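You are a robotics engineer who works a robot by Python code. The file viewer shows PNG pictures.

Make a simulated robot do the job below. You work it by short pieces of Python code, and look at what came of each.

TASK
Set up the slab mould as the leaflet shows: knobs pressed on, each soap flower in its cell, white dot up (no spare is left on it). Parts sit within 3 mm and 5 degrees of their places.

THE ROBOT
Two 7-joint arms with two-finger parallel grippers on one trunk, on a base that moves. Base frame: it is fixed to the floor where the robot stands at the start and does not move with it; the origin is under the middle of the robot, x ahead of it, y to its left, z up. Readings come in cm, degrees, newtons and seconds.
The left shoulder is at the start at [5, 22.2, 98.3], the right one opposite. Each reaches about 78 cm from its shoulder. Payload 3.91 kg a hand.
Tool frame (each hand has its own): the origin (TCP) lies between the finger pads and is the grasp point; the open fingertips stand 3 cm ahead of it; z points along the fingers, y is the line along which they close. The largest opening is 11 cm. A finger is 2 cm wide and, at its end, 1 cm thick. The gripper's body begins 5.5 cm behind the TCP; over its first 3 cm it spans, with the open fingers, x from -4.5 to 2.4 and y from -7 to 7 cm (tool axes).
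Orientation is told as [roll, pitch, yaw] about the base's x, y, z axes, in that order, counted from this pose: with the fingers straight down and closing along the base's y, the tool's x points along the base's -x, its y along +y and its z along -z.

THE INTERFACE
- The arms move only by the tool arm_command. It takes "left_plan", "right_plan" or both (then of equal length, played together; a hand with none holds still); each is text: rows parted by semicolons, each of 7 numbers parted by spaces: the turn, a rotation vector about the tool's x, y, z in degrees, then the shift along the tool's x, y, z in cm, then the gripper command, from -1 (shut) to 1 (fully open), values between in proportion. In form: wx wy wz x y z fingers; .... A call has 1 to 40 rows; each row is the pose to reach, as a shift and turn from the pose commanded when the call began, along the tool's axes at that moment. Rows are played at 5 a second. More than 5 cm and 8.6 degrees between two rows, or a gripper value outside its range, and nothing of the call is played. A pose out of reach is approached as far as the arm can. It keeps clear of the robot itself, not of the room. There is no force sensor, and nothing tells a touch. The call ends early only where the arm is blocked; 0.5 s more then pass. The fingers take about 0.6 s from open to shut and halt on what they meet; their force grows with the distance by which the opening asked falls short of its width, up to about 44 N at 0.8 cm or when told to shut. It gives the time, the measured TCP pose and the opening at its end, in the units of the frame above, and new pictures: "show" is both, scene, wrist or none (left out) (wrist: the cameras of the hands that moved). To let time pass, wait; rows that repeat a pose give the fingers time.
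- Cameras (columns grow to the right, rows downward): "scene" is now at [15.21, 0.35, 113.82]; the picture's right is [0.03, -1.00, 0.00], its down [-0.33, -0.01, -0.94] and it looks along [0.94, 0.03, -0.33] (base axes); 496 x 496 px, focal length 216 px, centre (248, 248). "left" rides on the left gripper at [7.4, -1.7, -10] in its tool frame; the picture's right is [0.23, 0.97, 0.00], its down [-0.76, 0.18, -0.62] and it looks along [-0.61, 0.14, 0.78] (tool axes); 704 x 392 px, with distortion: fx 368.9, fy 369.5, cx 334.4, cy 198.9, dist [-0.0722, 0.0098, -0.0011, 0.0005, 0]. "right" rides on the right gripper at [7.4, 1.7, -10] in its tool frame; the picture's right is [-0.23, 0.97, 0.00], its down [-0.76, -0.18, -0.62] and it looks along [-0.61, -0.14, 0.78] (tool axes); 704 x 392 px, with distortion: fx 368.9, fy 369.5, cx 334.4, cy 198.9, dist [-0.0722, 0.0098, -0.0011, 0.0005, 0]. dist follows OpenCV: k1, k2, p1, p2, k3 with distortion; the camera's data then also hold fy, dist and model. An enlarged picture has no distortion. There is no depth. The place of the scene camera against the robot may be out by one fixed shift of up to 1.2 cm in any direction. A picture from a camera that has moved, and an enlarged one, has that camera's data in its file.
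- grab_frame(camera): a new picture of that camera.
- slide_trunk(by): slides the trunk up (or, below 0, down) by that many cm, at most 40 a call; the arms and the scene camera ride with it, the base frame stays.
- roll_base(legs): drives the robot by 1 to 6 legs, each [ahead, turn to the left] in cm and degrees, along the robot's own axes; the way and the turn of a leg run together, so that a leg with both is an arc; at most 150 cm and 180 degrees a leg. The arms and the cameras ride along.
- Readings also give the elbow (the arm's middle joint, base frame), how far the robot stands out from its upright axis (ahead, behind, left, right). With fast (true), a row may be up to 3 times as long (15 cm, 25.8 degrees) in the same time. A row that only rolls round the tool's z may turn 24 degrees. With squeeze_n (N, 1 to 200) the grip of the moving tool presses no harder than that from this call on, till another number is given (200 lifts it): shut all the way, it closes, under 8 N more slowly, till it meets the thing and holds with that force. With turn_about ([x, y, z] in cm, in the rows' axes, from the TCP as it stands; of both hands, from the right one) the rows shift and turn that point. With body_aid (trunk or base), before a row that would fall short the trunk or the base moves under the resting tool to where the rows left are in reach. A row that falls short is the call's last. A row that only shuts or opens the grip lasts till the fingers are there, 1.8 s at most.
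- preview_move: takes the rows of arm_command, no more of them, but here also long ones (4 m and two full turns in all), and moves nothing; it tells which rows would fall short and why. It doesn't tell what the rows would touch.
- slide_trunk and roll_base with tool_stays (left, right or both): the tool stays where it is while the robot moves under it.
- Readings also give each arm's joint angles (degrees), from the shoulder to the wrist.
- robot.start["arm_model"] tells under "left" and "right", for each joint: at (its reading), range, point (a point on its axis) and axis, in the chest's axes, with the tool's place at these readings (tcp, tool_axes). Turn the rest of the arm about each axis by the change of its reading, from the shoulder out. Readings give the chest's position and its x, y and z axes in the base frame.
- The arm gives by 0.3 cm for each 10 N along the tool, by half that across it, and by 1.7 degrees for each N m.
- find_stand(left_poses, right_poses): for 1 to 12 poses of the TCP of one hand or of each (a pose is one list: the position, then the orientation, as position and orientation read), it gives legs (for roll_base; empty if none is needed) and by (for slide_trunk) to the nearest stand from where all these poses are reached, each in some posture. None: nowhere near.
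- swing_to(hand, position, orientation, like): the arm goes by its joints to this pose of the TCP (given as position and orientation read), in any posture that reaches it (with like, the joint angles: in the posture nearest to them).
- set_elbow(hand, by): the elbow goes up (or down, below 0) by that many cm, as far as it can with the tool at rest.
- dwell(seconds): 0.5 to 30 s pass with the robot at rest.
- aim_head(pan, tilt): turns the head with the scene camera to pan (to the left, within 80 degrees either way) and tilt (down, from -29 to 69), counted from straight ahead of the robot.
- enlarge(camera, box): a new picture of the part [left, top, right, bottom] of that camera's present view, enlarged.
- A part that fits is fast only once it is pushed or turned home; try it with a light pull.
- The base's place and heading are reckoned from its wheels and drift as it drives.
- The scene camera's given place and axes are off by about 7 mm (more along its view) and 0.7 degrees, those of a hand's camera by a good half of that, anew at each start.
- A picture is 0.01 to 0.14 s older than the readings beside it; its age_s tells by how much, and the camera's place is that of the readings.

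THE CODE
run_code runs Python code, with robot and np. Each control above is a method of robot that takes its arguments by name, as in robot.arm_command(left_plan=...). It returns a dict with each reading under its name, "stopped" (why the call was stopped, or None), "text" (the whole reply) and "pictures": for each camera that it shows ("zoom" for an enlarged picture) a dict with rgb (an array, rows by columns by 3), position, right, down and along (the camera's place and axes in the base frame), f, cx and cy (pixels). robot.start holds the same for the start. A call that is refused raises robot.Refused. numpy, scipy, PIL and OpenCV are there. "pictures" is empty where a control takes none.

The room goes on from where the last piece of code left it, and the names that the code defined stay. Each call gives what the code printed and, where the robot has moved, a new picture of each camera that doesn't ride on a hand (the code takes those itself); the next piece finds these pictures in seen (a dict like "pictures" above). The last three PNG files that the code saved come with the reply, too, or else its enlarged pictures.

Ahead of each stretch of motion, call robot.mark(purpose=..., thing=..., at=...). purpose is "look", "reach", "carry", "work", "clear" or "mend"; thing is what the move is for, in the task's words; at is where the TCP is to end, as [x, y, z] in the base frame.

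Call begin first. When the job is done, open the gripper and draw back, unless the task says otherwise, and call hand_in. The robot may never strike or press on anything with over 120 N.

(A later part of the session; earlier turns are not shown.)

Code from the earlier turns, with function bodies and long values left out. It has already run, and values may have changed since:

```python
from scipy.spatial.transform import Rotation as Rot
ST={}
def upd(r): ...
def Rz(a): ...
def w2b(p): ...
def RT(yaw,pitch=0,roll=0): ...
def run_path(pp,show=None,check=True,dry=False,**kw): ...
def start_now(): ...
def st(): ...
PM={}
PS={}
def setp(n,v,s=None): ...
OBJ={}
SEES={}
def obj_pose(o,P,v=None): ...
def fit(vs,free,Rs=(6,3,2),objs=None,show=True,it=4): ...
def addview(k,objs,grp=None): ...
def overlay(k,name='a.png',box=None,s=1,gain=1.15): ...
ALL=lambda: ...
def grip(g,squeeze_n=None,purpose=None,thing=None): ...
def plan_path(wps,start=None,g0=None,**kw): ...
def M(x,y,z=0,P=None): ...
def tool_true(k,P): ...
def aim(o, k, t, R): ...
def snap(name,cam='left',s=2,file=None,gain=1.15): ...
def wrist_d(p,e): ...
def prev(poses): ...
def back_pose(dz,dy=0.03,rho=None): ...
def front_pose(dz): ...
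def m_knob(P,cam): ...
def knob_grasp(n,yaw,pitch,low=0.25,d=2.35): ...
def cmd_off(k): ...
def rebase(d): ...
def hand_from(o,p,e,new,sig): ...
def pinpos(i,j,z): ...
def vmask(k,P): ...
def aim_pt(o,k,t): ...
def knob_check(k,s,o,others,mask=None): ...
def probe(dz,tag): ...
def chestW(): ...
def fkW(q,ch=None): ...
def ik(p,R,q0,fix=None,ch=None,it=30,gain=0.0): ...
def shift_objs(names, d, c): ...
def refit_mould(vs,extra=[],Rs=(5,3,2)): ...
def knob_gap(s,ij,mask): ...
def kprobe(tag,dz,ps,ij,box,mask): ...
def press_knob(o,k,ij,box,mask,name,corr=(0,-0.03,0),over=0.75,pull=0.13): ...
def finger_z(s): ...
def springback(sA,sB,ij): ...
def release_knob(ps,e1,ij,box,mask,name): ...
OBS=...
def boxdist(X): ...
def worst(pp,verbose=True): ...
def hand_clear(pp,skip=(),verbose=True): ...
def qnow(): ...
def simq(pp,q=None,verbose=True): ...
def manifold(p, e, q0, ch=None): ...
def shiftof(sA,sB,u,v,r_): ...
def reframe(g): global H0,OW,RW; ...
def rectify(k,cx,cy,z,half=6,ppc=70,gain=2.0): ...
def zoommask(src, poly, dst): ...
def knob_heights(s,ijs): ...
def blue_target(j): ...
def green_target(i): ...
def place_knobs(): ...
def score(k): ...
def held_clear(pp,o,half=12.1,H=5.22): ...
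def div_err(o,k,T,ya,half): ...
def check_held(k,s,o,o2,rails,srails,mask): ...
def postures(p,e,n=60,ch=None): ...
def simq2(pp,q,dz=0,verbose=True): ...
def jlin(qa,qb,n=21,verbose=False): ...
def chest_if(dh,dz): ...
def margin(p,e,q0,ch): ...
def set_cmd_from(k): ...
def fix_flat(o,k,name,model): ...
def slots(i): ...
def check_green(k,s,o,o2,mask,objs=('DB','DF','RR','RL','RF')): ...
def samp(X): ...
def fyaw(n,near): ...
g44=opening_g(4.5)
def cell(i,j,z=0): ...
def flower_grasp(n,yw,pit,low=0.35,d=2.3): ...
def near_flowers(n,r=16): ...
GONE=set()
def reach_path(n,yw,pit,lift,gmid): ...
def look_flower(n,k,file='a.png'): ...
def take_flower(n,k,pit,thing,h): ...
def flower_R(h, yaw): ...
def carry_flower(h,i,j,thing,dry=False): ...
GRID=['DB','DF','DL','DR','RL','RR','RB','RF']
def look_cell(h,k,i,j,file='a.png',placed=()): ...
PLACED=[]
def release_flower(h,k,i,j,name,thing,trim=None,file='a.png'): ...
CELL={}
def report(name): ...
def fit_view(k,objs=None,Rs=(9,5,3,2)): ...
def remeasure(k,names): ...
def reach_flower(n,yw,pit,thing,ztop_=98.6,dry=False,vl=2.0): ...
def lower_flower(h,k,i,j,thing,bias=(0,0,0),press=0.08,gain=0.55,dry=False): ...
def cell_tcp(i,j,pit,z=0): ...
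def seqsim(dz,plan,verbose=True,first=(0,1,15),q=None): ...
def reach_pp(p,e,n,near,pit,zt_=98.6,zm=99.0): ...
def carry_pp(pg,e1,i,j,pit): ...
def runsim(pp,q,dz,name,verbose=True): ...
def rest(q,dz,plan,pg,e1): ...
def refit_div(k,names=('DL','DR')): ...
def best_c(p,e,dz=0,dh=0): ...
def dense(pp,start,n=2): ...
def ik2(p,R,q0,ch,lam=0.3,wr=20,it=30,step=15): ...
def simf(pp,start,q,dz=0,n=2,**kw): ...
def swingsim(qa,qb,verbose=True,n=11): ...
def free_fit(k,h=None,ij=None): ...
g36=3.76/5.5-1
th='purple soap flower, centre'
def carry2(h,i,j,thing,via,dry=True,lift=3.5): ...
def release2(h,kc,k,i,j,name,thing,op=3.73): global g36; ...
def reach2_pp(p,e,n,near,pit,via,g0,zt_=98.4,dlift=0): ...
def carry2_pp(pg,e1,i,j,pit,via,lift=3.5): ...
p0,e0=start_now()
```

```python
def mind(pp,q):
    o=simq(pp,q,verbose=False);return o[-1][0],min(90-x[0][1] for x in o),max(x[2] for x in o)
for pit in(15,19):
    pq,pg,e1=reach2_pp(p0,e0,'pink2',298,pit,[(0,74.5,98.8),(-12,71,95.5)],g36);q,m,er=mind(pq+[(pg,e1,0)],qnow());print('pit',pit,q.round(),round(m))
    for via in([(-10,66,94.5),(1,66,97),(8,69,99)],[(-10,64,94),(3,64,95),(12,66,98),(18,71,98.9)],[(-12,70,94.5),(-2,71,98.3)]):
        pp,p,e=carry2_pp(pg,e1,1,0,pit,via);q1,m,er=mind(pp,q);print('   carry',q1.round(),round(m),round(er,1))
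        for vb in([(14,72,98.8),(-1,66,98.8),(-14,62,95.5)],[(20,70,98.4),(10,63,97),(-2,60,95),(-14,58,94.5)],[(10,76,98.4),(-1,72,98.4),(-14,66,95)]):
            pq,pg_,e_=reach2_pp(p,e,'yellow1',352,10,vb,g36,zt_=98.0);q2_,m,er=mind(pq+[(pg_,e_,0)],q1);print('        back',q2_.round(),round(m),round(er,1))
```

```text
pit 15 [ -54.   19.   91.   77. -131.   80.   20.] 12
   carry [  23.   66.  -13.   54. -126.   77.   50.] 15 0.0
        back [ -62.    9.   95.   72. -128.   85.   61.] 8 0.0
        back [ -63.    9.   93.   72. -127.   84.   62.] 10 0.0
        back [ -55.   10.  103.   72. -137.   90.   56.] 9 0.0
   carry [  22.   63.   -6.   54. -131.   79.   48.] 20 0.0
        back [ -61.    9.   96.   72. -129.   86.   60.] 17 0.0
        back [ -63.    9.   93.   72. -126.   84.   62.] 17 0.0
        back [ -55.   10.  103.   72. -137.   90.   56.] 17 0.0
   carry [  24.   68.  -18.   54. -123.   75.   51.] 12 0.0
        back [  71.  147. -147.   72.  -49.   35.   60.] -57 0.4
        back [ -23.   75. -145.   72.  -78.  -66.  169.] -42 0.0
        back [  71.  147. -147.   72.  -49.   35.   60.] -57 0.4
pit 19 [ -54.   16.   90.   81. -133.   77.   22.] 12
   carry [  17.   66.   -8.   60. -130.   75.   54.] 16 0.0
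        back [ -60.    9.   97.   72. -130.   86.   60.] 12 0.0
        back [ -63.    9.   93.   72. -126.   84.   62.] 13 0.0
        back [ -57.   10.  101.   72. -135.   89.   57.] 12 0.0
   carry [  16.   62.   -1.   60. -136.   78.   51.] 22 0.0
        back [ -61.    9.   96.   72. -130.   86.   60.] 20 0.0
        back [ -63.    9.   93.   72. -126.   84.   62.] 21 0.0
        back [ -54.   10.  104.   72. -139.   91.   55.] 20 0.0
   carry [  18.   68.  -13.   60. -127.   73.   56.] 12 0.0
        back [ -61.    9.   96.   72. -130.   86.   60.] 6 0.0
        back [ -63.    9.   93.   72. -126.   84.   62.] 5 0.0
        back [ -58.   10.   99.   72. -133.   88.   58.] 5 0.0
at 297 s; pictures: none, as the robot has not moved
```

```python
print(OBS)
def tip_clear(pp,start,held=True,op=3.3,skip_last=0):
    pts=[[x,s*y,z] for x in(-1,1) for s in(-1,1) for y,z in((op/2,3),(op/2+1,3),(op/2+1.7,0),(op/2+2.1,-3))]
    if held: pts+=[[0.4+1.9*np.cos(a),1.9*np.sin(a),z] for a in np.radians(np.arange(0,360,30)) for z in(2,4.1)]
    pts=np.array(pts);out=(99,)
    K=[M(sx*13.4,sy*10.7,0) for sx in(-1,1) for sy in(-1,1)]
    for i,(p,e,g) in enumerate(dense(pp[:len(pp)-skip_last],start,4)):
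        X=pts@RT(*e).T+p;L=(X-M(0,0,0))@Rz(PM['base'][2])
        D={'grid':np.linalg.norm(np.maximum(0,np.c_[np.abs(L[:,0])-14.5,np.abs(L[:,1])-11.8,X[:,2]-93.5]),axis=1)}
        D['knob']=np.min([np.hypot(np.maximum(0,np.linalg.norm(X[:,:2]-k[:2],axis=1)-1.2),np.maximum(0,X[:,2]-94.3)) for k in K],axis=0);D['hamper']=boxdist(X)['hamper']
        for n_,d in D.items():
            if d.min()<out[0]:out=(round(float(d.min()),1),n_,p.round(1))
    return out
print([PM[k][:2].round(1) for k in PM if k.startswith('K')][:8],M(-13.4,-10.7,0))
th='pink soap flower, middle right';n='pink2'
pq,pg,e1=reach2_pp(p0,e0,n,298,18,[(0,74.5,98.8),(-12,71,95.5)],g36);q,m,er=mind(pq+[(pg,e1,0)],qnow());print(q.round(),m,len(pq),tip_clear(pq[5:],pq[4][:2],False,4.5),hand_clear(pq,skip=('tray',)))
VIA6=[(-10,64.5,94.2),(3,64.3,95.3),(12,66.5,98.3),(18,71,99.0)]
pp,p,e=carry2_pp(pg,e1,1,0,18,VIA6);print(mind(pp,q),tip_clear(pp,(pg,e1),skip_last=5))
for p_,e_,g_ in pq:print(p_.round(1),e_.round(),round(g_,2))
print(run_path(pq+[(pg,e1,g44)],dry=True))
```

```text
{'bench': ([-47, 29.5, 80], [120, 97, 86.15]), 'tray': ([-42.3, 41, 86], [-1.8, 90.5, 88.7]), 'mould': ([4.3, 68.4, 86], [32.3, 92.2, 94.2]), 'hamper': ([22.9, 33, 86], [72, 65.3, 90.7]), 'wall': ([-100, 97.1, 0], [200, 110, 250]), 'shelf': ([-60, 73, 139], [100, 97, 146])}
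[array([-20.1,  73.2]), array([-28.3,  53.4]), array([-27.8,  48. ]), array([-39.5,  87.3])] [ 4.6   70.188 88.258]
hand body clearance (2.6, 'mould', 0)
[ -54.   17.   90.   80. -132.   78.   21.] 11.743353814110364 18 (1.8, 'grid', array([15.8, 79.2, 98.4])) (2.6, 'mould', 0)
(array([  17.357,   63.08 ,   -3.241,   58.663, -133.861,   77.809,   51.171]), np.float64(20.305831671639226), np.float64(0.00867419975289343)) (0.2, 'grid', array([ 7.2, 65.3, 96.7]))
[18.4 80.  92.4] [268.  10.   0.] -0.32
[18.4 80.  93.9] [268.  10.   0.] -0.32
[18.4 80.  95.8] [268.  10.   0.] -0.32
[18.4 80.  97.7] [268.  10.   0.] -0.32
[16.9 79.5 98.4] [268.  10.   0.] -0.18
[14.8 78.9 98.5] [270.  10.   0.] -0.18
[11.  77.8 98.5] [272.  11.   0.] -0.18
[ 7.2 76.6 98.6] [275.  12.   0.] -0.18
[ 3.3 75.5 98.7] [278.  13.   0.] -0.18
[-0.6 74.3 98.5] [280.  13.   0.] -0.18
[-4.3 73.2 97.6] [283.  14.   0.] -0.18
[-8.1 72.1 96.6] [285.  15.   0.] -0.18
[-11.8  71.   95.6] [288.  15.   0.] -0.18
[-15.6  69.9  95. ] [290.  16.   0.] -0.18
[-19.5  68.8  94.5] [292.  17.   0.] -0.18
[-23.3  67.6  94. ] [295.  17.   0.] -0.18
[-26.2  66.8  93.6] [297.  18.   0.] -0.18
[-27.7  66.3  93.4] [298.  18.   0.] -0.18
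every row is in reach
at 297 s; pictures: scene
```

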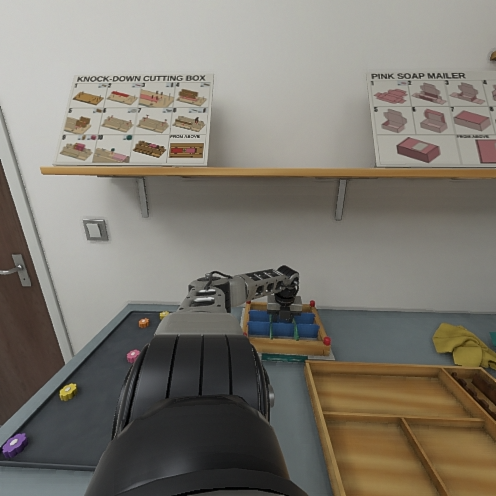

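```python
robot.mark(purpose='reach',thing=th,at=[round(float(v),2) for v in w2b(pq[-1][0])]);r=run_path(pq);print(r['stopped']);st();look_flower(n,'F6a')
```

```text
None
t 300.9 TCP [-27.668  66.109  93.55 ] ypr [297.778  18.3    -0.2  ] open 4.53 q [-53.3, 16.9, 96.5, 84.6, -134.1, 85.0, 20.5] elb [-19.92   32.393 106.9  ] chest [  4.075   4.421 123.25 ] base [31.26, -35.61, -67.1]
F6a dv [-0.056 -0.07   0.102 -0.048  0.028  0.012]
pink2 [-28.078  66.968   5.152] moved [-0.001  0.009 -0.142] cmd off [-0.027 -0.243  0.16 ]
F6a pink2:53/0.56 orange2:53/0.22 yellow1:45/0.19
at 301 s; pictures: scene, a.png
```

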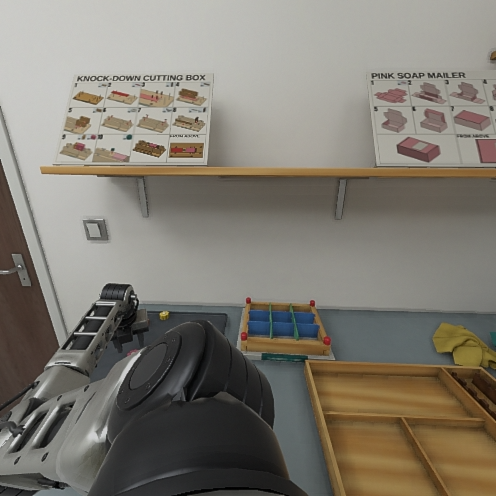

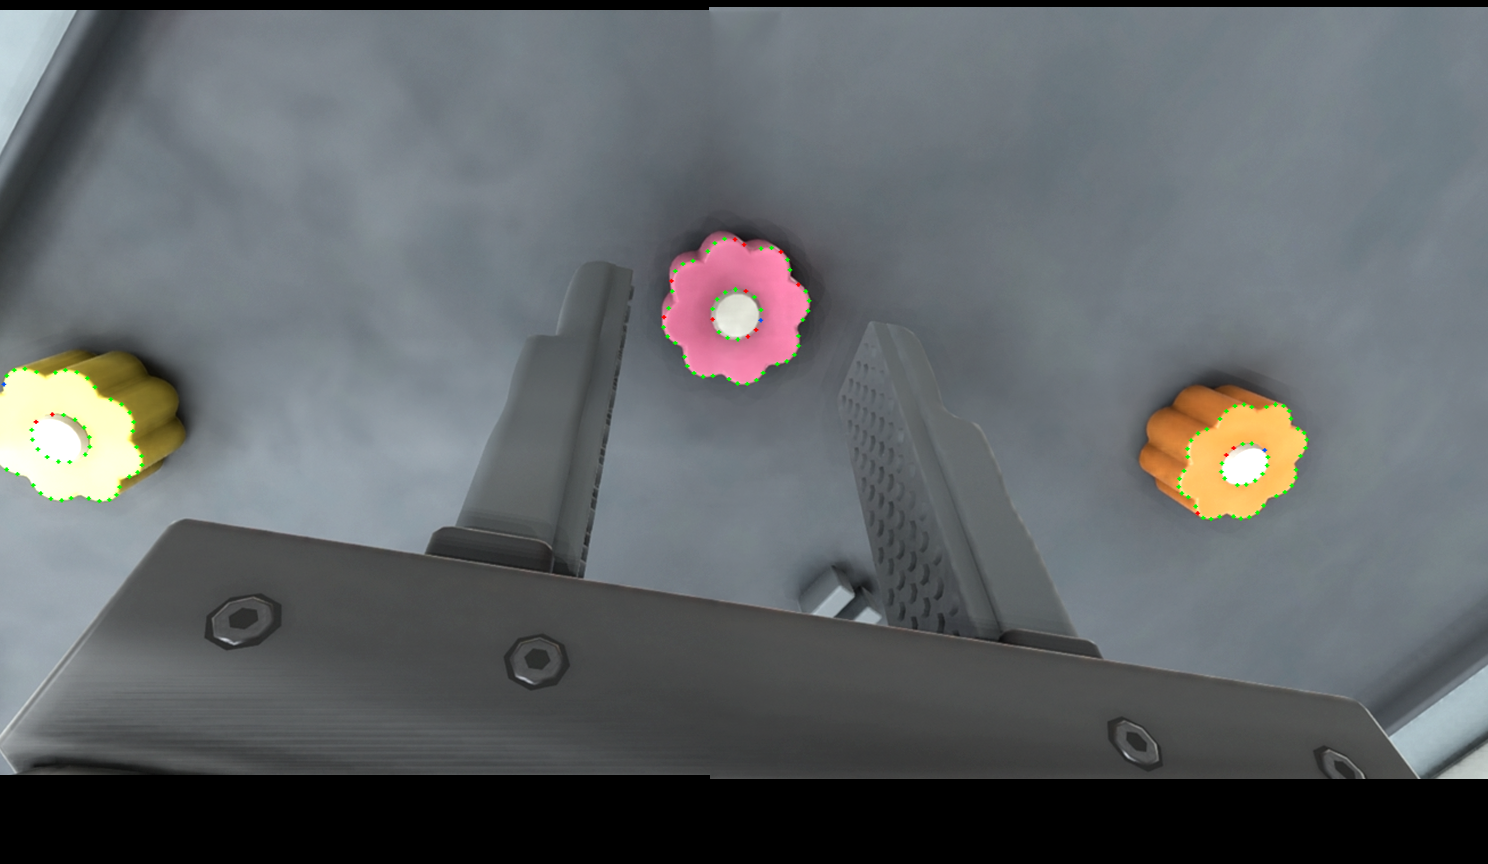

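```python
take_flower(n,'F6a',18,th,'hF6');p0,e0=start_now()
for via in([(-10,63.5,94.4),(3,62.8,95.6),(12,65,98.6),(18,70.5,99.2)],[(-10,63.5,94.6),(2,63,96.5),(10,65.5,98.9)]):
    pp,p,e=carry2_pp(p0,e0,1,0,18,via);q1,m,er=mind(pp,qnow());print(q1.round(),round(m),tip_clear(pp,(p0,e0),skip_last=5));carry2('hF6',1,0,th,via)
```

```text
t 302.8 TCP [-27.635  66.337  90.33 ] ypr [297.678  18.3    -0.3  ] open 3.24 q [-51.1, 16.8, 93.3, 81.1, -135.8, 80.4, 19.8] elb [-19.086  33.04  105.78 ] chest [  4.075   4.421 123.25 ] base [31.26, -35.61, -67.1]
hF6 [  0.434   0.     -3.636 -16.709  -6.791  68.499]
[  18.   66.   -9.   59. -130.   76.   53.] 16 (0.9, 'grid', array([23.1, 76.1, 98.8]))
rows 17 hover q [  20.   71.   -7.   64. -127.   84.   54.] end q [  18.   66.   -9.   59. -130.   76.   53.] elbow min 102.3 err 0.01 bottom near mould 91.7 (7.4, 'mould', 16)
every row is in reach
[  18.   65.   -7.   59. -131.   77.   52.] 18 (0.8, 'grid', array([21.3, 75.2, 98.7]))
rows 17 hover q [  20.   70.   -5.   64. -128.   84.   53.] end q [  18.   65.   -7.   59. -131.   77.   53.] elbow min 102.7 err 0.01 bottom near mould 93.3 (7.4, 'mould', 16)
every row is in reach
at 303 s; pictures: scene
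```

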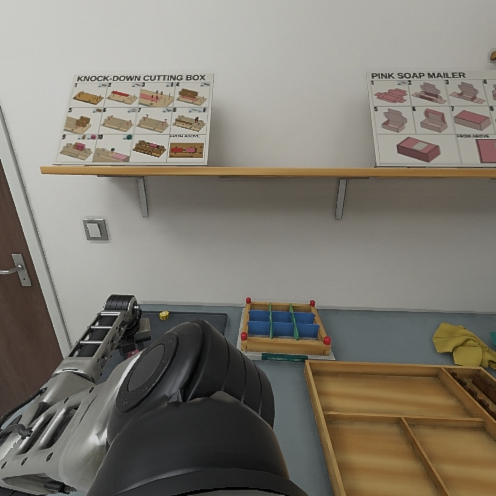

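```python
r=carry2('hF6',1,0,th,[(-10,63.5,94.6),(2,63,96.5),(10,65.5,99.0)],dry=False);look_cell('hF6','F6b',1,0,placed=PLACED);free_fit('F6b','hF6',(1,0));lower_flower('hF6','F6b',1,0,th,dry=True)
```

```text
rows 17 hover q [  20.   70.   -5.   64. -128.   84.   53.] end q [  18.   65.   -8.   59. -130.   77.   53.] elbow min 102.7 err 0.01 bottom near mould 93.3 (7.4, 'mould', 16)
every row is in reach
None
t 306.8 TCP [26.171 79.27  98.15 ] ypr [268.278  18.1    -0.2  ] open 3.24 q [19.3, 72.4, -8.3, 64.9, -125.0, 83.0, 55.2] elb [  3.418  55.924 115.36 ] chest [  4.062   4.403 123.25 ] base [31.26, -35.61, -67.1]
F6b dv [-0.053  0.151  0.035 -0.254 -0.022  0.142]
in-hand change [ 0.04  -0.014 -0.079 -0.127 -0.448 -0.013] | flower - cell [-0.028 -0.019  6.142] phase err 0.2 tilt [-0.2  0.4] cmd off [-0.001  0.003  0.112]
F6b hF6:40/0.27 DB:87/0.31 DF:66/0.69 DL:13/0.65 DR:42/0.48 RR:55/0.51 RF:12/0.60 C_yellow_BM:7/0.39 C_purple_BR:35/0.70 C_orange_ML:45/0.34 C_purple_MM:54/0.50
dividers {'DL': [-3.97, -0.04], 'DR': [4.0, -0.03], 'DB': [0.03, 3.18], 'DF': [0.03, -3.21]} dv [-0.06  0.14  0.04 -0.16 -0.04  0.15]
flower - cell [-0.031 -0.028  6.147]
sim [  19.   67.  -11.   59. -128.   75.   54.] 0.02
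at 307 s; pictures: scene, a.png
```

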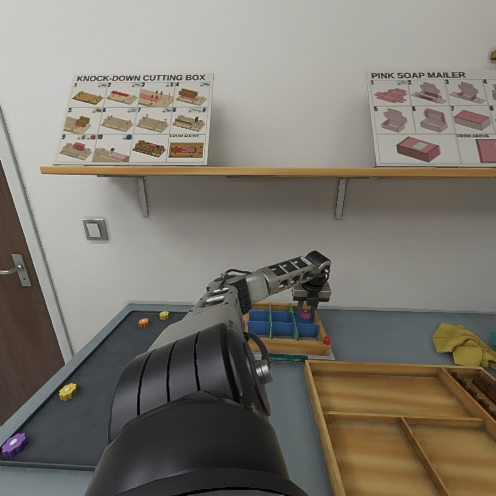

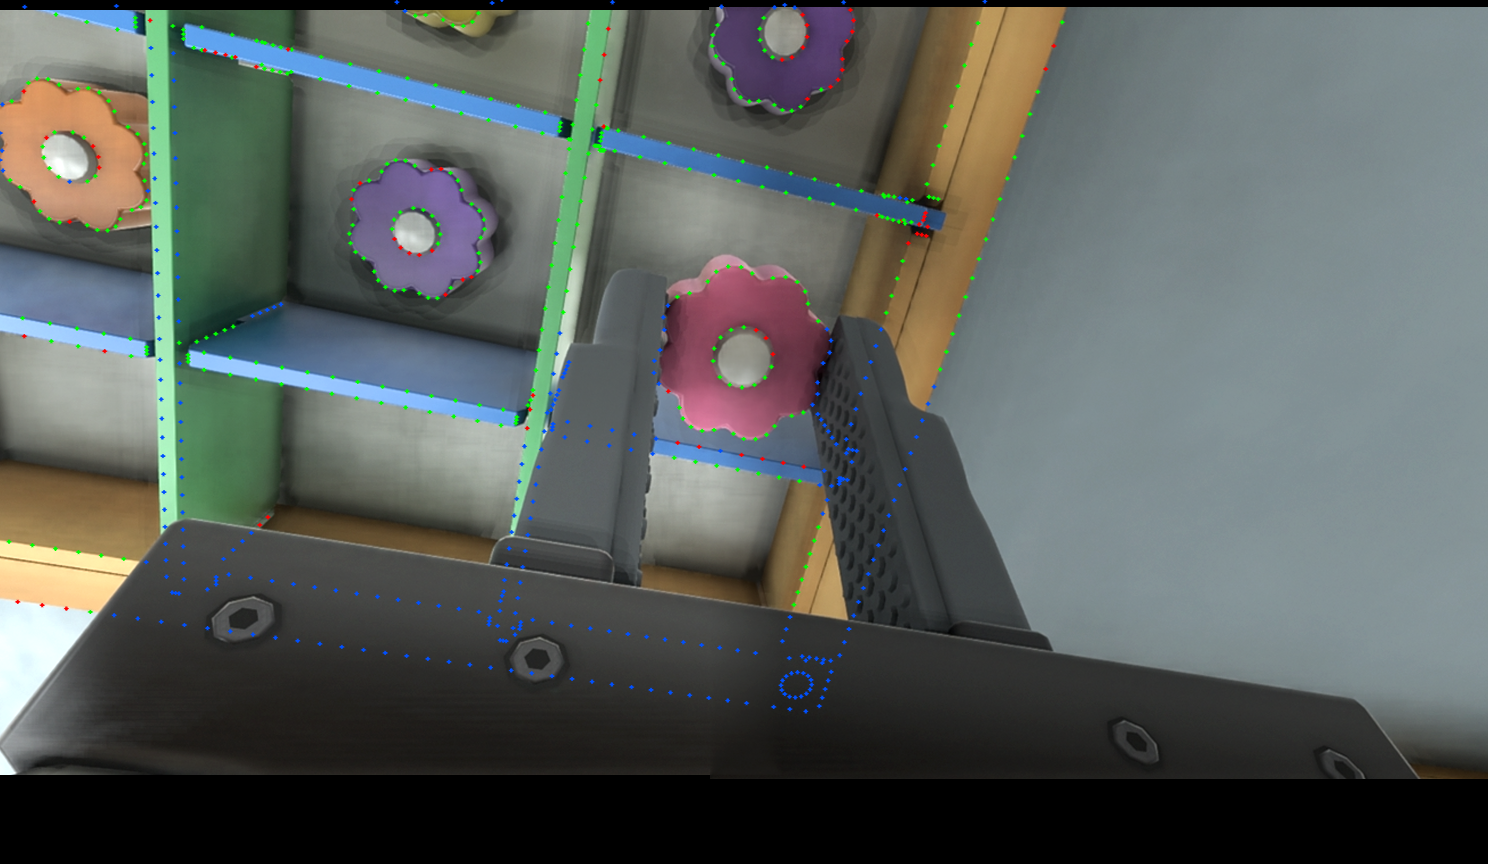

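```python
lower_flower('hF6','F6b',1,0,th,gain=0.7,press=0.0);look_cell('hF6','F6c',1,0,placed=PLACED);free_fit('F6c','hF6',(1,0))
```

```text
sim [  19.   67.  -11.   59. -128.   76.   54.] 0.02
None
t 308.4 TCP [26.245 79.45  92.11 ] ypr [268.378  18.2    -0.1  ] open 3.24 q [18.2, 67.4, -11.0, 59.6, -127.6, 75.5, 54.7] elb [  4.108  55.266 112.82 ] chest [  4.075   4.421 123.25 ] base [31.26, -35.61, -67.1]
F6c dv [-0.114  0.195  0.153 -0.019  0.003  0.125]
in-hand change [ 0.006 -0.011 -0.015  0.276  0.116 -0.21 ] | flower - cell [-0.075  0.069  0.083] phase err 0.1 tilt [-0.3 -0.1] cmd off [-0.064  0.062  0.213]
F6c hF6:38/0.36 DB:61/0.68 DF:25/0.64 DL:10/0.20 DR:41/0.49 RR:49/0.84 C_purple_BR:21/0.61 C_purple_MM:53/0.53
dividers {'DL': [-4.02, -0.05], 'DR': [3.99, -0.02], 'DB': [0.02, 3.19], 'DF': [0.03, -3.22]} dv [-0.12  0.2   0.17 -0.06 -0.07  0.06]
flower - cell [-0.079  0.067  0.103]
at 308 s; pictures: scene, a.png
```

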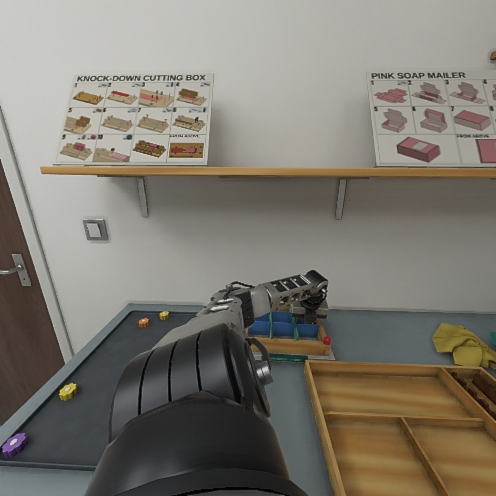

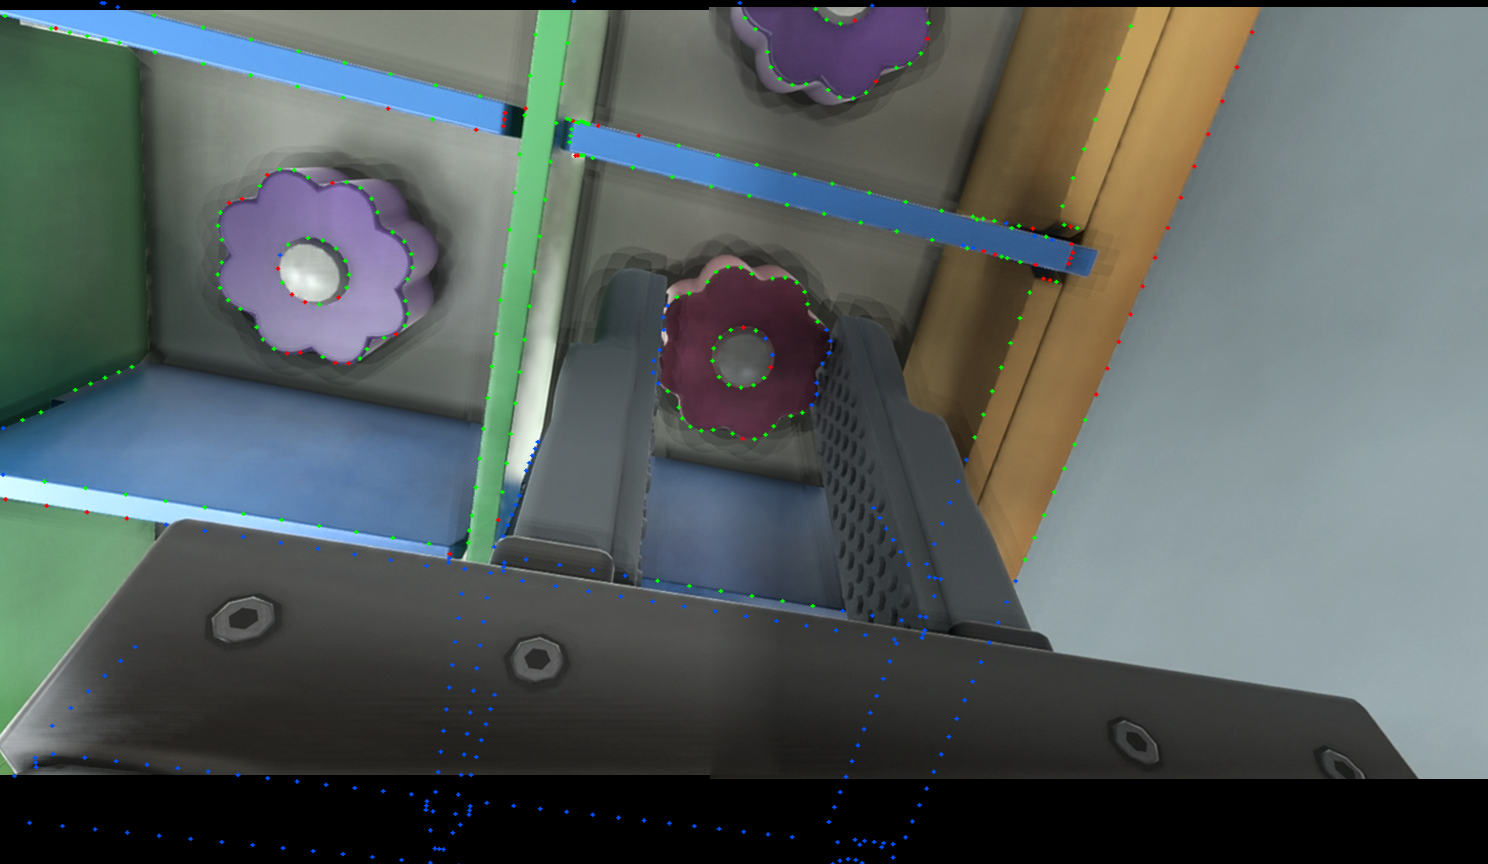

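```python
release2('hF6','F6c','F6d',1,0,'C_pink_MR',th)
th='yellow soap flower, front left';n='yellow1';p0,e0=start_now()
for vb in([(10,76,98.4),(-1,72,98.4),(-14,66,95)],[(14,72,98.6),(2,65.5,98.4),(-14,61,95)],[(19,70.5,98.4),(10,63.5,97.3),(-2,60,95),(-14,58,94.5)]):
    pq,pg,e1=reach2_pp(p0,e0,n,352,10,vb,g36,zt_=98.3);q2_,m,er=mind(pq+[(pg,e1,0)],qnow());print(len(pq),q2_.round(),round(m),round(er,1),tip_clear(pq[5:],pq[4][:2],False,4.5))
```

```text
t 309.0 TCP [26.242 79.379 91.99 ] ypr [268.278  18.4    -0.1  ] open 3.72 q [18.1, 67.3, -11.1, 59.7, -127.7, 75.4, 54.8] elb [  4.108  55.266 112.82 ] chest [  4.075   4.421 123.25 ] base [31.26, -35.61, -67.1]
DL [-4.04 -0.06] moved [-0.02 -0.01 -0.01]
DR [ 3.87 -0.02] moved [-0.12  0.01  0.02]
dividers {'DL': [-4.05, -0.07], 'DR': [3.87, -0.02], 'DB': [0.02, 3.19], 'DF': [0.02, -3.22]} dv [-0.07  0.11  0.08 -0.02 -0.09  0.2 ]
C_pink_MR (1, 0) offset cm [-0.032  0.012] turn 0.1
F6d C_pink_MR:50/0.61 DB:51/0.61 DF:24/0.37 DL:10/0.10 DR:37/0.42 RR:51/0.50 C_purple_BR:20/0.47 C_purple_MM:54/0.45
23 [ -57.   10.  100.   73. -134.   89.   58.] 8 0.0 (1.6, 'grid', array([24.2, 79.1, 98.3]))
23 [ -61.    9.   96.   73. -129.   86.   61.] 8 0.0 (1.4, 'knob', array([ 1.8, 65.6, 98.2]))
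23 [ -63.    9.   93.   73. -126.   84.   62.] 8 0.0 (1.3, 'grid', array([15.2, 67.5, 97.9]))
at 309 s; pictures: scene, a.png
```

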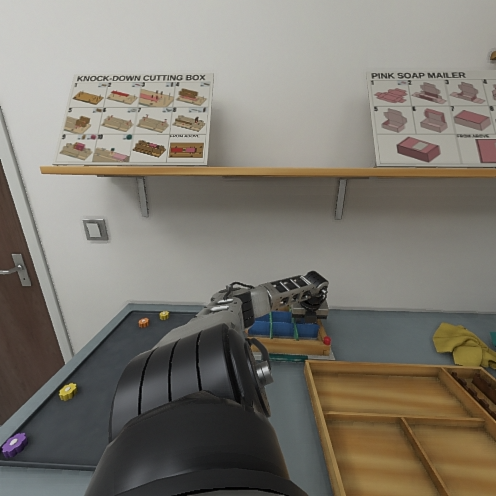

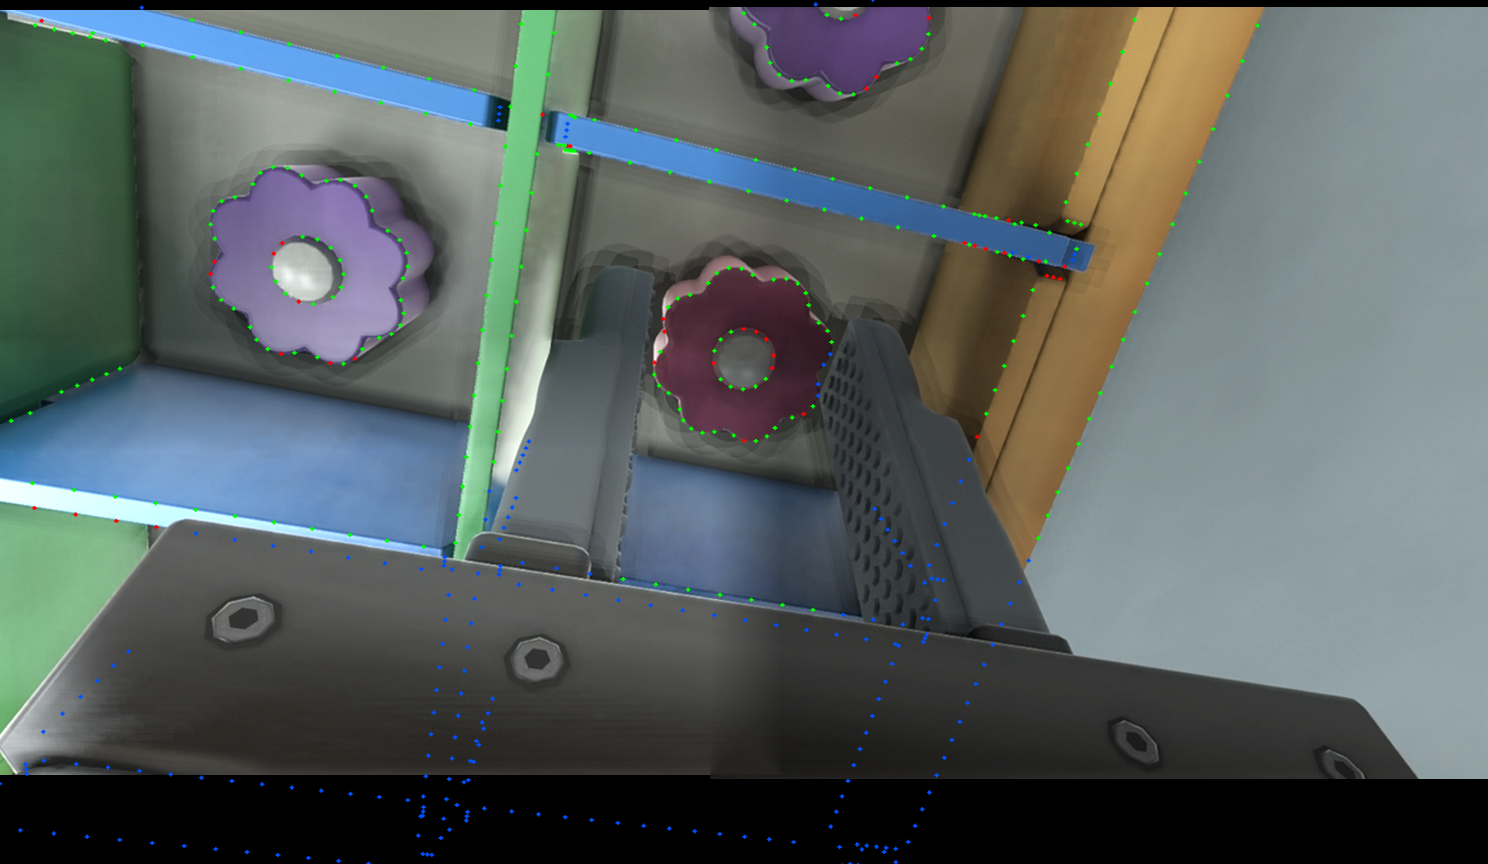

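```python
def reach3_pp(p,e,n,near,pit,via,g0,zt_=98.3):
    yw=fyaw(n,near);e1=np.array([yw,pit,0.]);pg=flower_grasp(n,yw,pit);pre=pg+[0,0,3.3]
    a=[(p+[0,0,z],e,g0) for z in(0.7,2.2,4.1)]+[(np.r_[p[:2],zt_-0.6],e,g0)];d=np.array(via[0][:2])-p[:2];w0=(np.r_[p[:2]+d/np.linalg.norm(d)*1.3,zt_],e,g44)
    W_=[(np.array(v[:3],float),np.array([v[3],v[4],0.]),g44) for v in via]+[(pre,e1,g44)]
    b=plan_path(W_,start=w0[:2],g0=g44,blend=3);return a+[w0]+[(x,y,g44) for x,y,g in b],pg,e1
er,mf=manifold(p0,e0,qnow());ps0=qnow()[0]+qnow()[2]
cands=[min(mf,key=lambda m:abs(m[0][0]+m[0][2]-ps0-d)+(abs(m[0][1]-70)>15)*99)[0] for d in(0,-5,-10,-15)];print([c.round()[:3] for c in cands])
V={'a':[(14,74,98.5,268,18),(-1,68,98.5,285,18),(-14,63,95,310,15)],
   'b':[(17,73,98.5,268,26),(2,66,98.4,280,26),(-14,61,95,310,18)],
   'c':[(20,71,98.4,268,26),(10,64,97.5,272,27),(-2,60.5,95,290,22),(-14,58,94.3,310,17)],
   'd':[(15,76,98.5,268,27),(0,72,98.5,280,26),(-14,65.5,95,305,18)]}
for k_,vb in V.items():
    pq,pg,e1=reach3_pp(p0,e0,n,352,10,vb,g36);res=[mind(pq+[(pg,e1,0)],c) for c in cands];print(k_,len(pq),res[0][0].round(),[round(x[1]) for x in res],tip_clear(pq[5:],pq[4][:2],False,4.5),hand_clear(pq[4:],skip=('tray',),verbose=False))
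```

```text
[array([ 19.,  67., -11.]), array([ 22.,  70., -20.]), array([ 26.,  73., -29.]), array([ 31.,  75., -39.])]
a 23 [ -56.   10.  102.   73. -136.   90.   57.] [8, -57, -57, -57] (1.0, 'knob', array([ 8.1, 71.7, 98.5])) (7.7, 'mould', 0)
b 23 [ -59.    9.   98.   73. -132.   88.   59.] [9, -44, -44, -45] (1.0, 'knob', array([ 8.3, 68.9, 98.4])) (7.3, 'mould', 2)
c 24 [ -63.    9.   94.   73. -127.   85.   62.] [8, -44, -45, -46] (1.4, 'grid', array([16. , 68.2, 98. ])) (7.3, 'mould', 2)
d 23 [ -57.   10.  101.   73. -134.   89.   58.] [8, -40, -57, -57] (1.6, 'grid', array([24.4, 78.9, 98.3])) (6.9, 'mould', 4)
at 309 s; pictures: none, as the robot has not moved
```

```python
pl=[(p0+[0,0,z],e0,g36) for z in(0.7,2.2,4.1,5.6)]+[(np.r_[p0[:2],98.3],e0,g36)]
robot.mark(purpose='clear',thing='pink soap flower, middle right',at=[round(float(v),2) for v in w2b(pl[-1][0])]);r=run_path(pl);print(r['stopped']);st()
def check_view(k,names,file='a.png'):
    snap(k);addview(k,GRID+PLACED);PS['dv'+k]=PS['dvB2f'];SEES[k]=[o for o in GRID+PLACED if o not in names];fit_view(k);free_fit(k)
    SEES[k]=list(names);fit([k],list(names),Rs=(8,5,3,2),show=False);[report(x) for x in names];SEES[k]=GRID+PLACED;overlay(k,file)
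check_view('F6e',['C_pink_MR'])
p0,e0=start_now();er,mf=manifold(p0,e0,qnow());E0=fkW(qnow())[2][3]
def sweep_pp(p,e,n,near,pit,via):
    yw=fyaw(n,near);e1=np.array([yw,pit,0.]);pg=flower_grasp(n,yw,pit);pre=pg+[0,0,3.3]
    return [(x,y,g44) for x,y,g in plan_path([(np.array(v[:3],float),np.array([v[3],v[4],0.]),g44) for v in via]+[(pre,e1,g44)],start=(p,e),g0=g44,blend=3)],pg,e1
pq,pg,e1=sweep_pp(p0,e0,n,352,10,[(12,74.5,98.7,274,18),(-1,69,98.9,290,17),(-15,63.5,95.3,312,14)]);print(tip_clear(pq,(p0,e0),False,4.5))
for d in(0,-1,-2,-3,-4,-5):
    qq,E=min(mf,key=lambda m:abs(m[1][2]-E0[2]-d)+(m[0][0]+m[0][2]<-30)*99);x=mind(pq+[(pg,e1,0)],qq);print(d,qq.round(),x[0].round(),round(x[1]))
```

```text
None
t 310.4 TCP [26.214 79.445 98.5  ] ypr [268.378  18.4    -0.1  ] open 3.72 q [20.2, 73.0, -9.5, 64.9, -124.3, 82.9, 55.4] elb [  3.24   56.008 115.7  ] chest [  4.074   4.411 123.25 ] base [31.26, -35.61, -67.1]
F6e dv [-0.034  0.094  0.049 -0.182 -0.235  0.062]
dividers {'DL': [-3.98, -0.06], 'DR': [3.89, -0.02], 'DB': [0.02, 3.18], 'DF': [0.02, -3.21]} dv [-0.01  0.09  0.02 -0.11 -0.11  0.09]
C_pink_MR (1, 0) offset cm [-0.007  0.009] turn 0.1
F6e DB:77/0.43 DF:65/0.63 DL:61/0.56 DR:38/0.33 RR:61/0.40 RF:12/0.73 C_yellow_BM:8/0.47 C_purple_BR:39/0.67 C_orange_ML:51/0.37 C_purple_MM:54/0.41 C_pink_MR:48/0.37
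(1.3, 'knob', array([ 0. , 69.5, 98.7]))
0 [  21.   73.  -10.   64. -124.   83.   55.] [  71.  147. -147.   73.  -48.   35.   60.] -57
-1 [  20.   71.   -6.   64. -128.   84.   53.] [ -54.   10.  104.   73. -138.   91.   56.] 14
-2 [  20.   68.   -2.   64. -131.   86.   52.] [ -54.   10.  104.   73. -138.   91.   56.] 18
-3 [  20.   66.    2.   64. -134.   88.   50.] [ -53.   11.  106.   73. -141.   92.   54.] 21
-4 [  20.   64.    5.   64. -138.   90.   49.] [ -53.   10.  105.   73. -140.   92.   55.] 24
-5 [  21.   59.   12.   64. -146.   92.   45.] [ -53.   11.  106.   73. -140.   92.   55.] 30
at 310 s; pictures: scene, a.png
```

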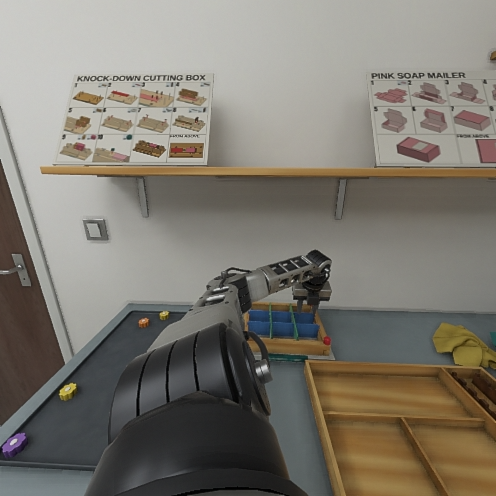

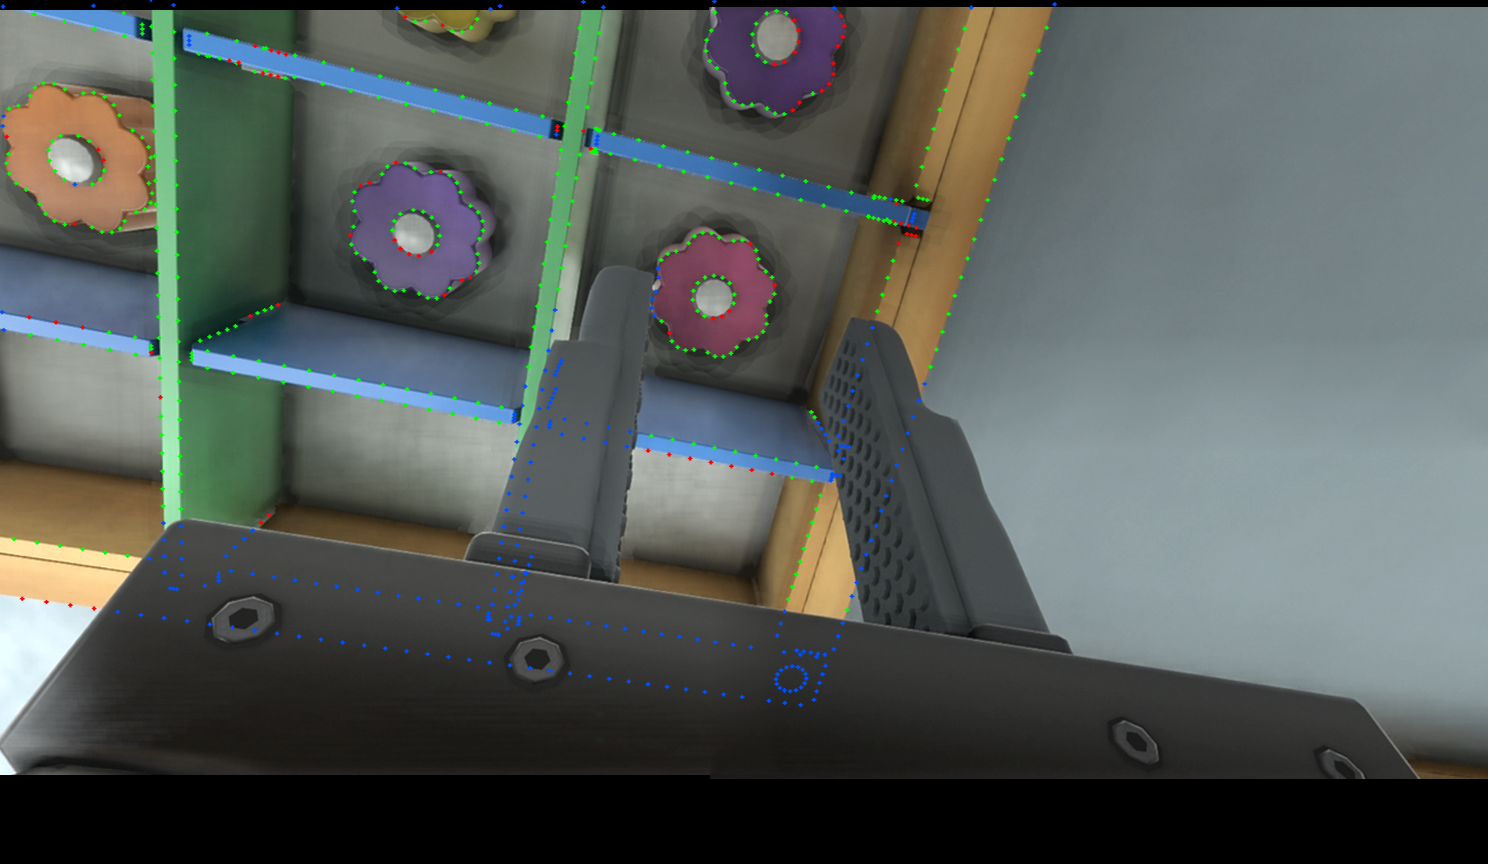

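```python
robot.mark(purpose='reach',thing=th,at=[round(float(v),2) for v in w2b(pq[-1][0])])
r=upd(robot.set_elbow(hand='left',by=-3.5));print(r['stopped']);st()
x=mind(pq+[(pg,e1,0)],qnow());print(x);d=run_path(pq+[(pg,e1,g44)],dry=True);print(d)
if x[1]>14 and 'every row' in d:
    r=run_path(pq);print(r['stopped']);st();look_flower(n,'F7a')
```

```text
None
t 311.3 TCP [26.224 79.444 98.42 ] ypr [268.378  18.2    -0.2  ] open 3.72 q [19.2, 65.0, 4.2, 64.8, -136.6, 89.0, 50.0] elb [  4.429  54.86  112.46 ] chest [  4.083   4.46  123.46 ] base [31.26, -35.61, -67.1]
(array([ -52.902,   10.473,  105.336,   72.723, -139.964,   91.525,   54.807]), np.float64(23.11574436466769), np.float64(0.010763314199167167))
every row is in reach
None
t 315.4 TCP [-37.828  54.737  93.68 ] ypr [352.678  10.      0.1  ] open 4.54 q [-56.0, 10.3, 107.6, 76.3, -137.5, 96.3, 56.1] elb [-20.914  28.937 107.66 ] chest [  4.04    4.448 123.31 ] base [31.26, -35.61, -67.1]
F7a dv [-0.109 -0.149  0.041 -0.029 -0.002 -0.064]
yellow1 [-38.188  54.844  14.767] moved [-0.006  0.006 -0.146] cmd off [-0.032 -0.138  0.158]
F7a yellow1:54/0.22 purple1:53/0.40
at 315 s; pictures: scene, a.png
```

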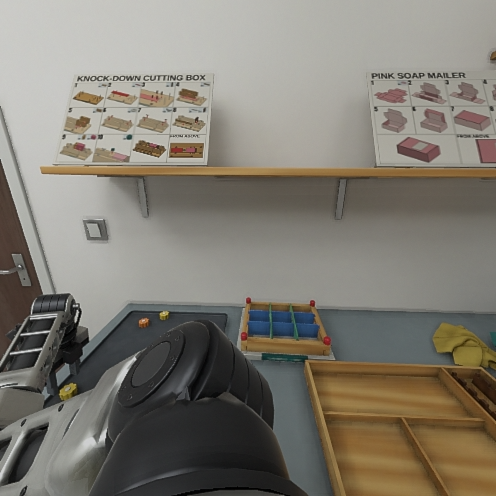

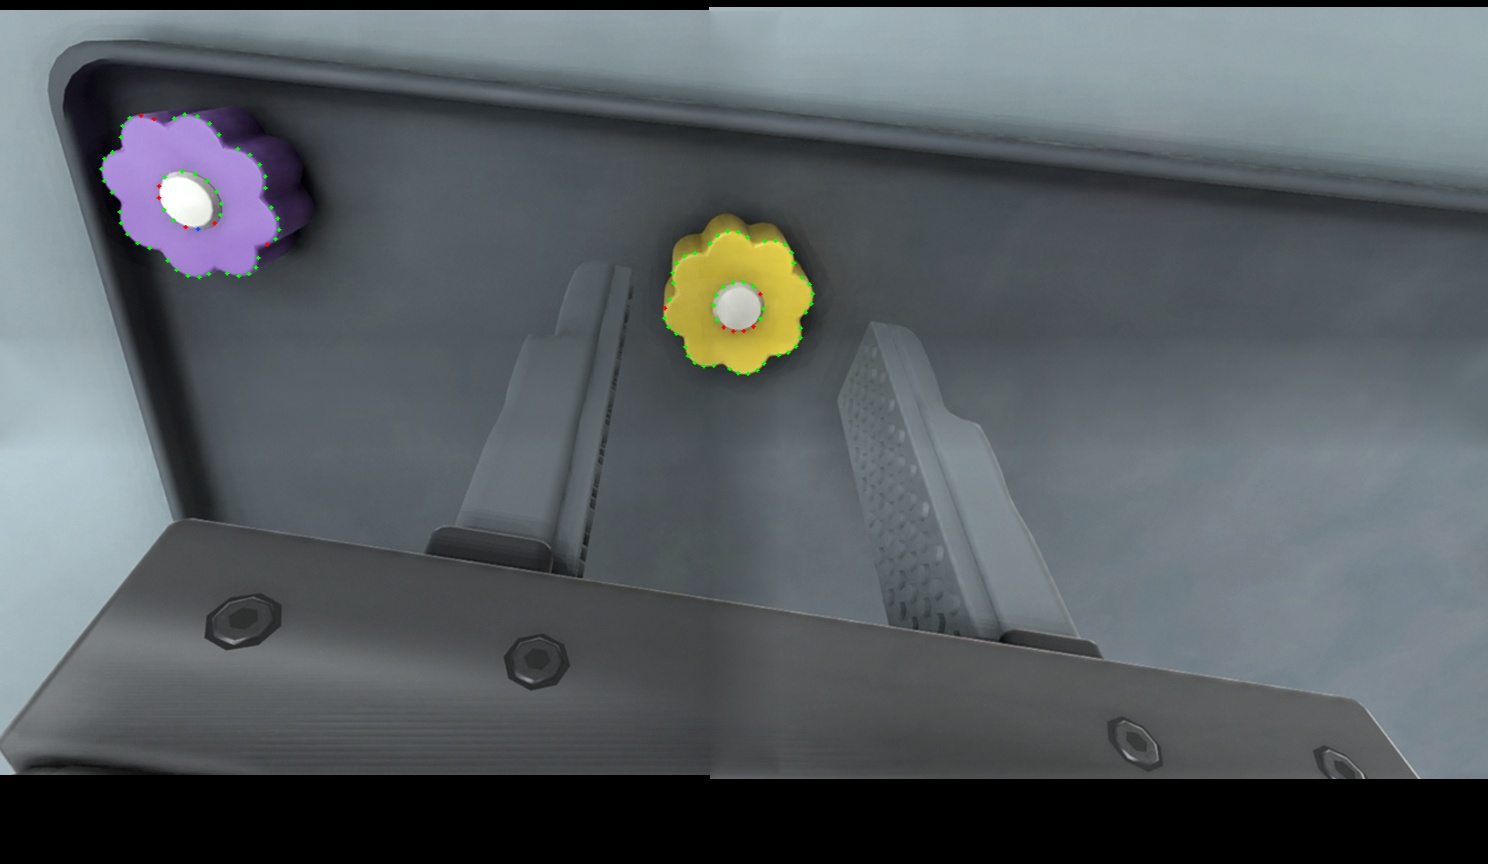

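```python
st();print(n,th,PLACED,start_now())
assert n=='yellow1' and ST['left_opening']>4.3 and 'yellow1' not in GONE
take_flower(n,'F7a',10,th,'hF7');p0,e0=start_now()
for via in([(-16,64,95),(-3,71,99.1)],[(-16,67,95),(-3,74.5,99.0)]):
    pp,p,e=carry2_pp(p0,e0,-1,-1,10,via);q1,m,er=mind(pp,qnow());print(q1.round(),round(m),tip_clear(pp,(p0,e0),skip_last=5));carry2('hF7',-1,-1,th,via)
```

```text
t 315.4 TCP [-37.828  54.737  93.68 ] ypr [352.678  10.      0.1  ] open 4.54 q [-56.0, 10.3, 107.6, 76.3, -137.5, 96.3, 56.1] elb [-20.914  28.937 107.66 ] chest [  4.04    4.448 123.31 ] base [31.26, -35.61, -67.1]
yellow1 yellow soap flower, front left ['C_pink_BL', 'C_yellow_BM', 'C_purple_BR', 'C_orange_ML', 'C_purple_MM', 'C_pink_MR'] (array([-37.786,  54.785,  93.346]), array([352.414,  10.   ,   0.   ]))
t 317.5 TCP [-37.767  54.735  90.23 ] ypr [352.178  10.1    -0.   ] open 3.26 q [-53.8, 10.2, 104.6, 73.0, -138.8, 91.2, 55.2] elb [-20.218  29.335 106.72 ] chest [  4.042   4.457 123.31 ] base [31.26, -35.61, -67.1]
hF7 [ 0.224  0.    -3.573 -3.86  -9.232 22.812]
[ -35.   52.   50.   86. -128.   88.   44.] 35 (0.5, 'knob', array([ 4.6, 72.7, 98.8]))
rows 15 hover q [ -37.   55.   59.   90. -125.   98.   44.] end q [ -35.   53.   50.   86. -128.   88.   44.] elbow min 105.7 err 0.0 bottom near mould 95.3 (8.1, 'mould', 14)
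every row is in reach
[ -35.   53.   50.   86. -127.   88.   44.] 34 (0.9, 'grid', array([ 4.8, 74.1, 98.7]))
rows 16 hover q [ -38.   56.   59.   90. -125.   97.   45.] end q [ -36.   53.   50.   86. -127.   88.   44.] elbow min 106.3 err 0.0 bottom near mould 95.3 (8.1, 'mould', 15)
every row is in reach
at 318 s; pictures: scene
```

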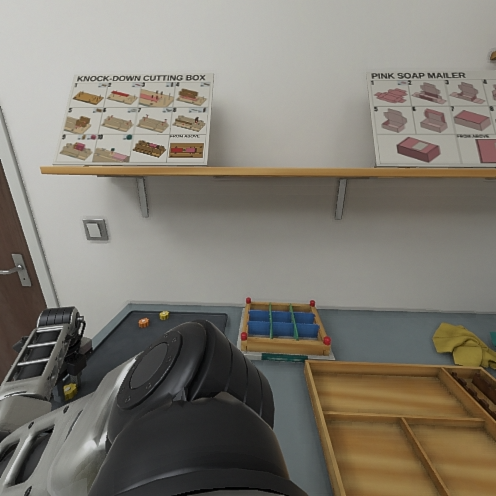

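```python
r=carry2('hF7',-1,-1,th,[(-16,67,95.2),(-3,74.5,99.2)],dry=False);look_cell('hF7','F7b',-1,-1,placed=PLACED);free_fit('F7b','hF7',(-1,-1));lower_flower('hF7','F7b',-1,-1,th,dry=True);overlay('F7b','a.png')
```

```text
rows 16 hover q [ -38.   56.   59.   90. -125.   97.   45.] end q [ -36.   53.   50.   86. -127.   88.   44.] elbow min 106.3 err 0.0 bottom near mould 95.4 (8.1, 'mould', 15)
every row is in reach
None
t 321.2 TCP [10.292 73.865 98.15 ] ypr [268.378  10.1    -0.2  ] open 3.26 q [-37.9, 55.6, 59.3, 90.4, -124.8, 97.5, 45.1] elb [ -9.373  50.438 110.37 ] chest [  4.04    4.448 123.32 ] base [31.26, -35.61, -67.1]
F7b dv [-0.005  0.011 -0.004 -0.019  0.003  0.159]
in-hand change [ 0.005 -0.007  0.023 -0.071 -0.509  0.312] | flower - cell [-0.002 -0.025  6.221] phase err 0.7 tilt [-0.   0.3] cmd off [ 0.015 -0.028  0.079]
F7b hF7:39/0.19 DF:98/0.49 DL:33/0.47 DR:59/0.15 RL:46/0.58 RR:29/0.22 RF:70/0.61 C_orange_ML:23/0.77 C_purple_MM:49/0.58 C_pink_MR:40/0.57
dividers {'DL': [-3.94, -0.05], 'DR': [3.91, -0.02], 'DB': [0.02, 3.18], 'DF': [0.02, -3.19]} dv [ 0.02  0.03  0.05 -0.16  0.18  0.17]
flower - cell [ 0.016 -0.014  6.274]
sim [ -36.   53.   50.   86. -127.   87.   44.] 0.02
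F7b hF7:39/0.19 DF:97/0.32 DL:33/0.34 DR:59/0.17 RL:46/0.54 RR:29/0.17 RF:68/0.37 C_orange_ML:23/0.60 C_purple_MM:49/0.41 C_pink_MR:38/0.51
at 321 s; pictures: scene, a.png
```

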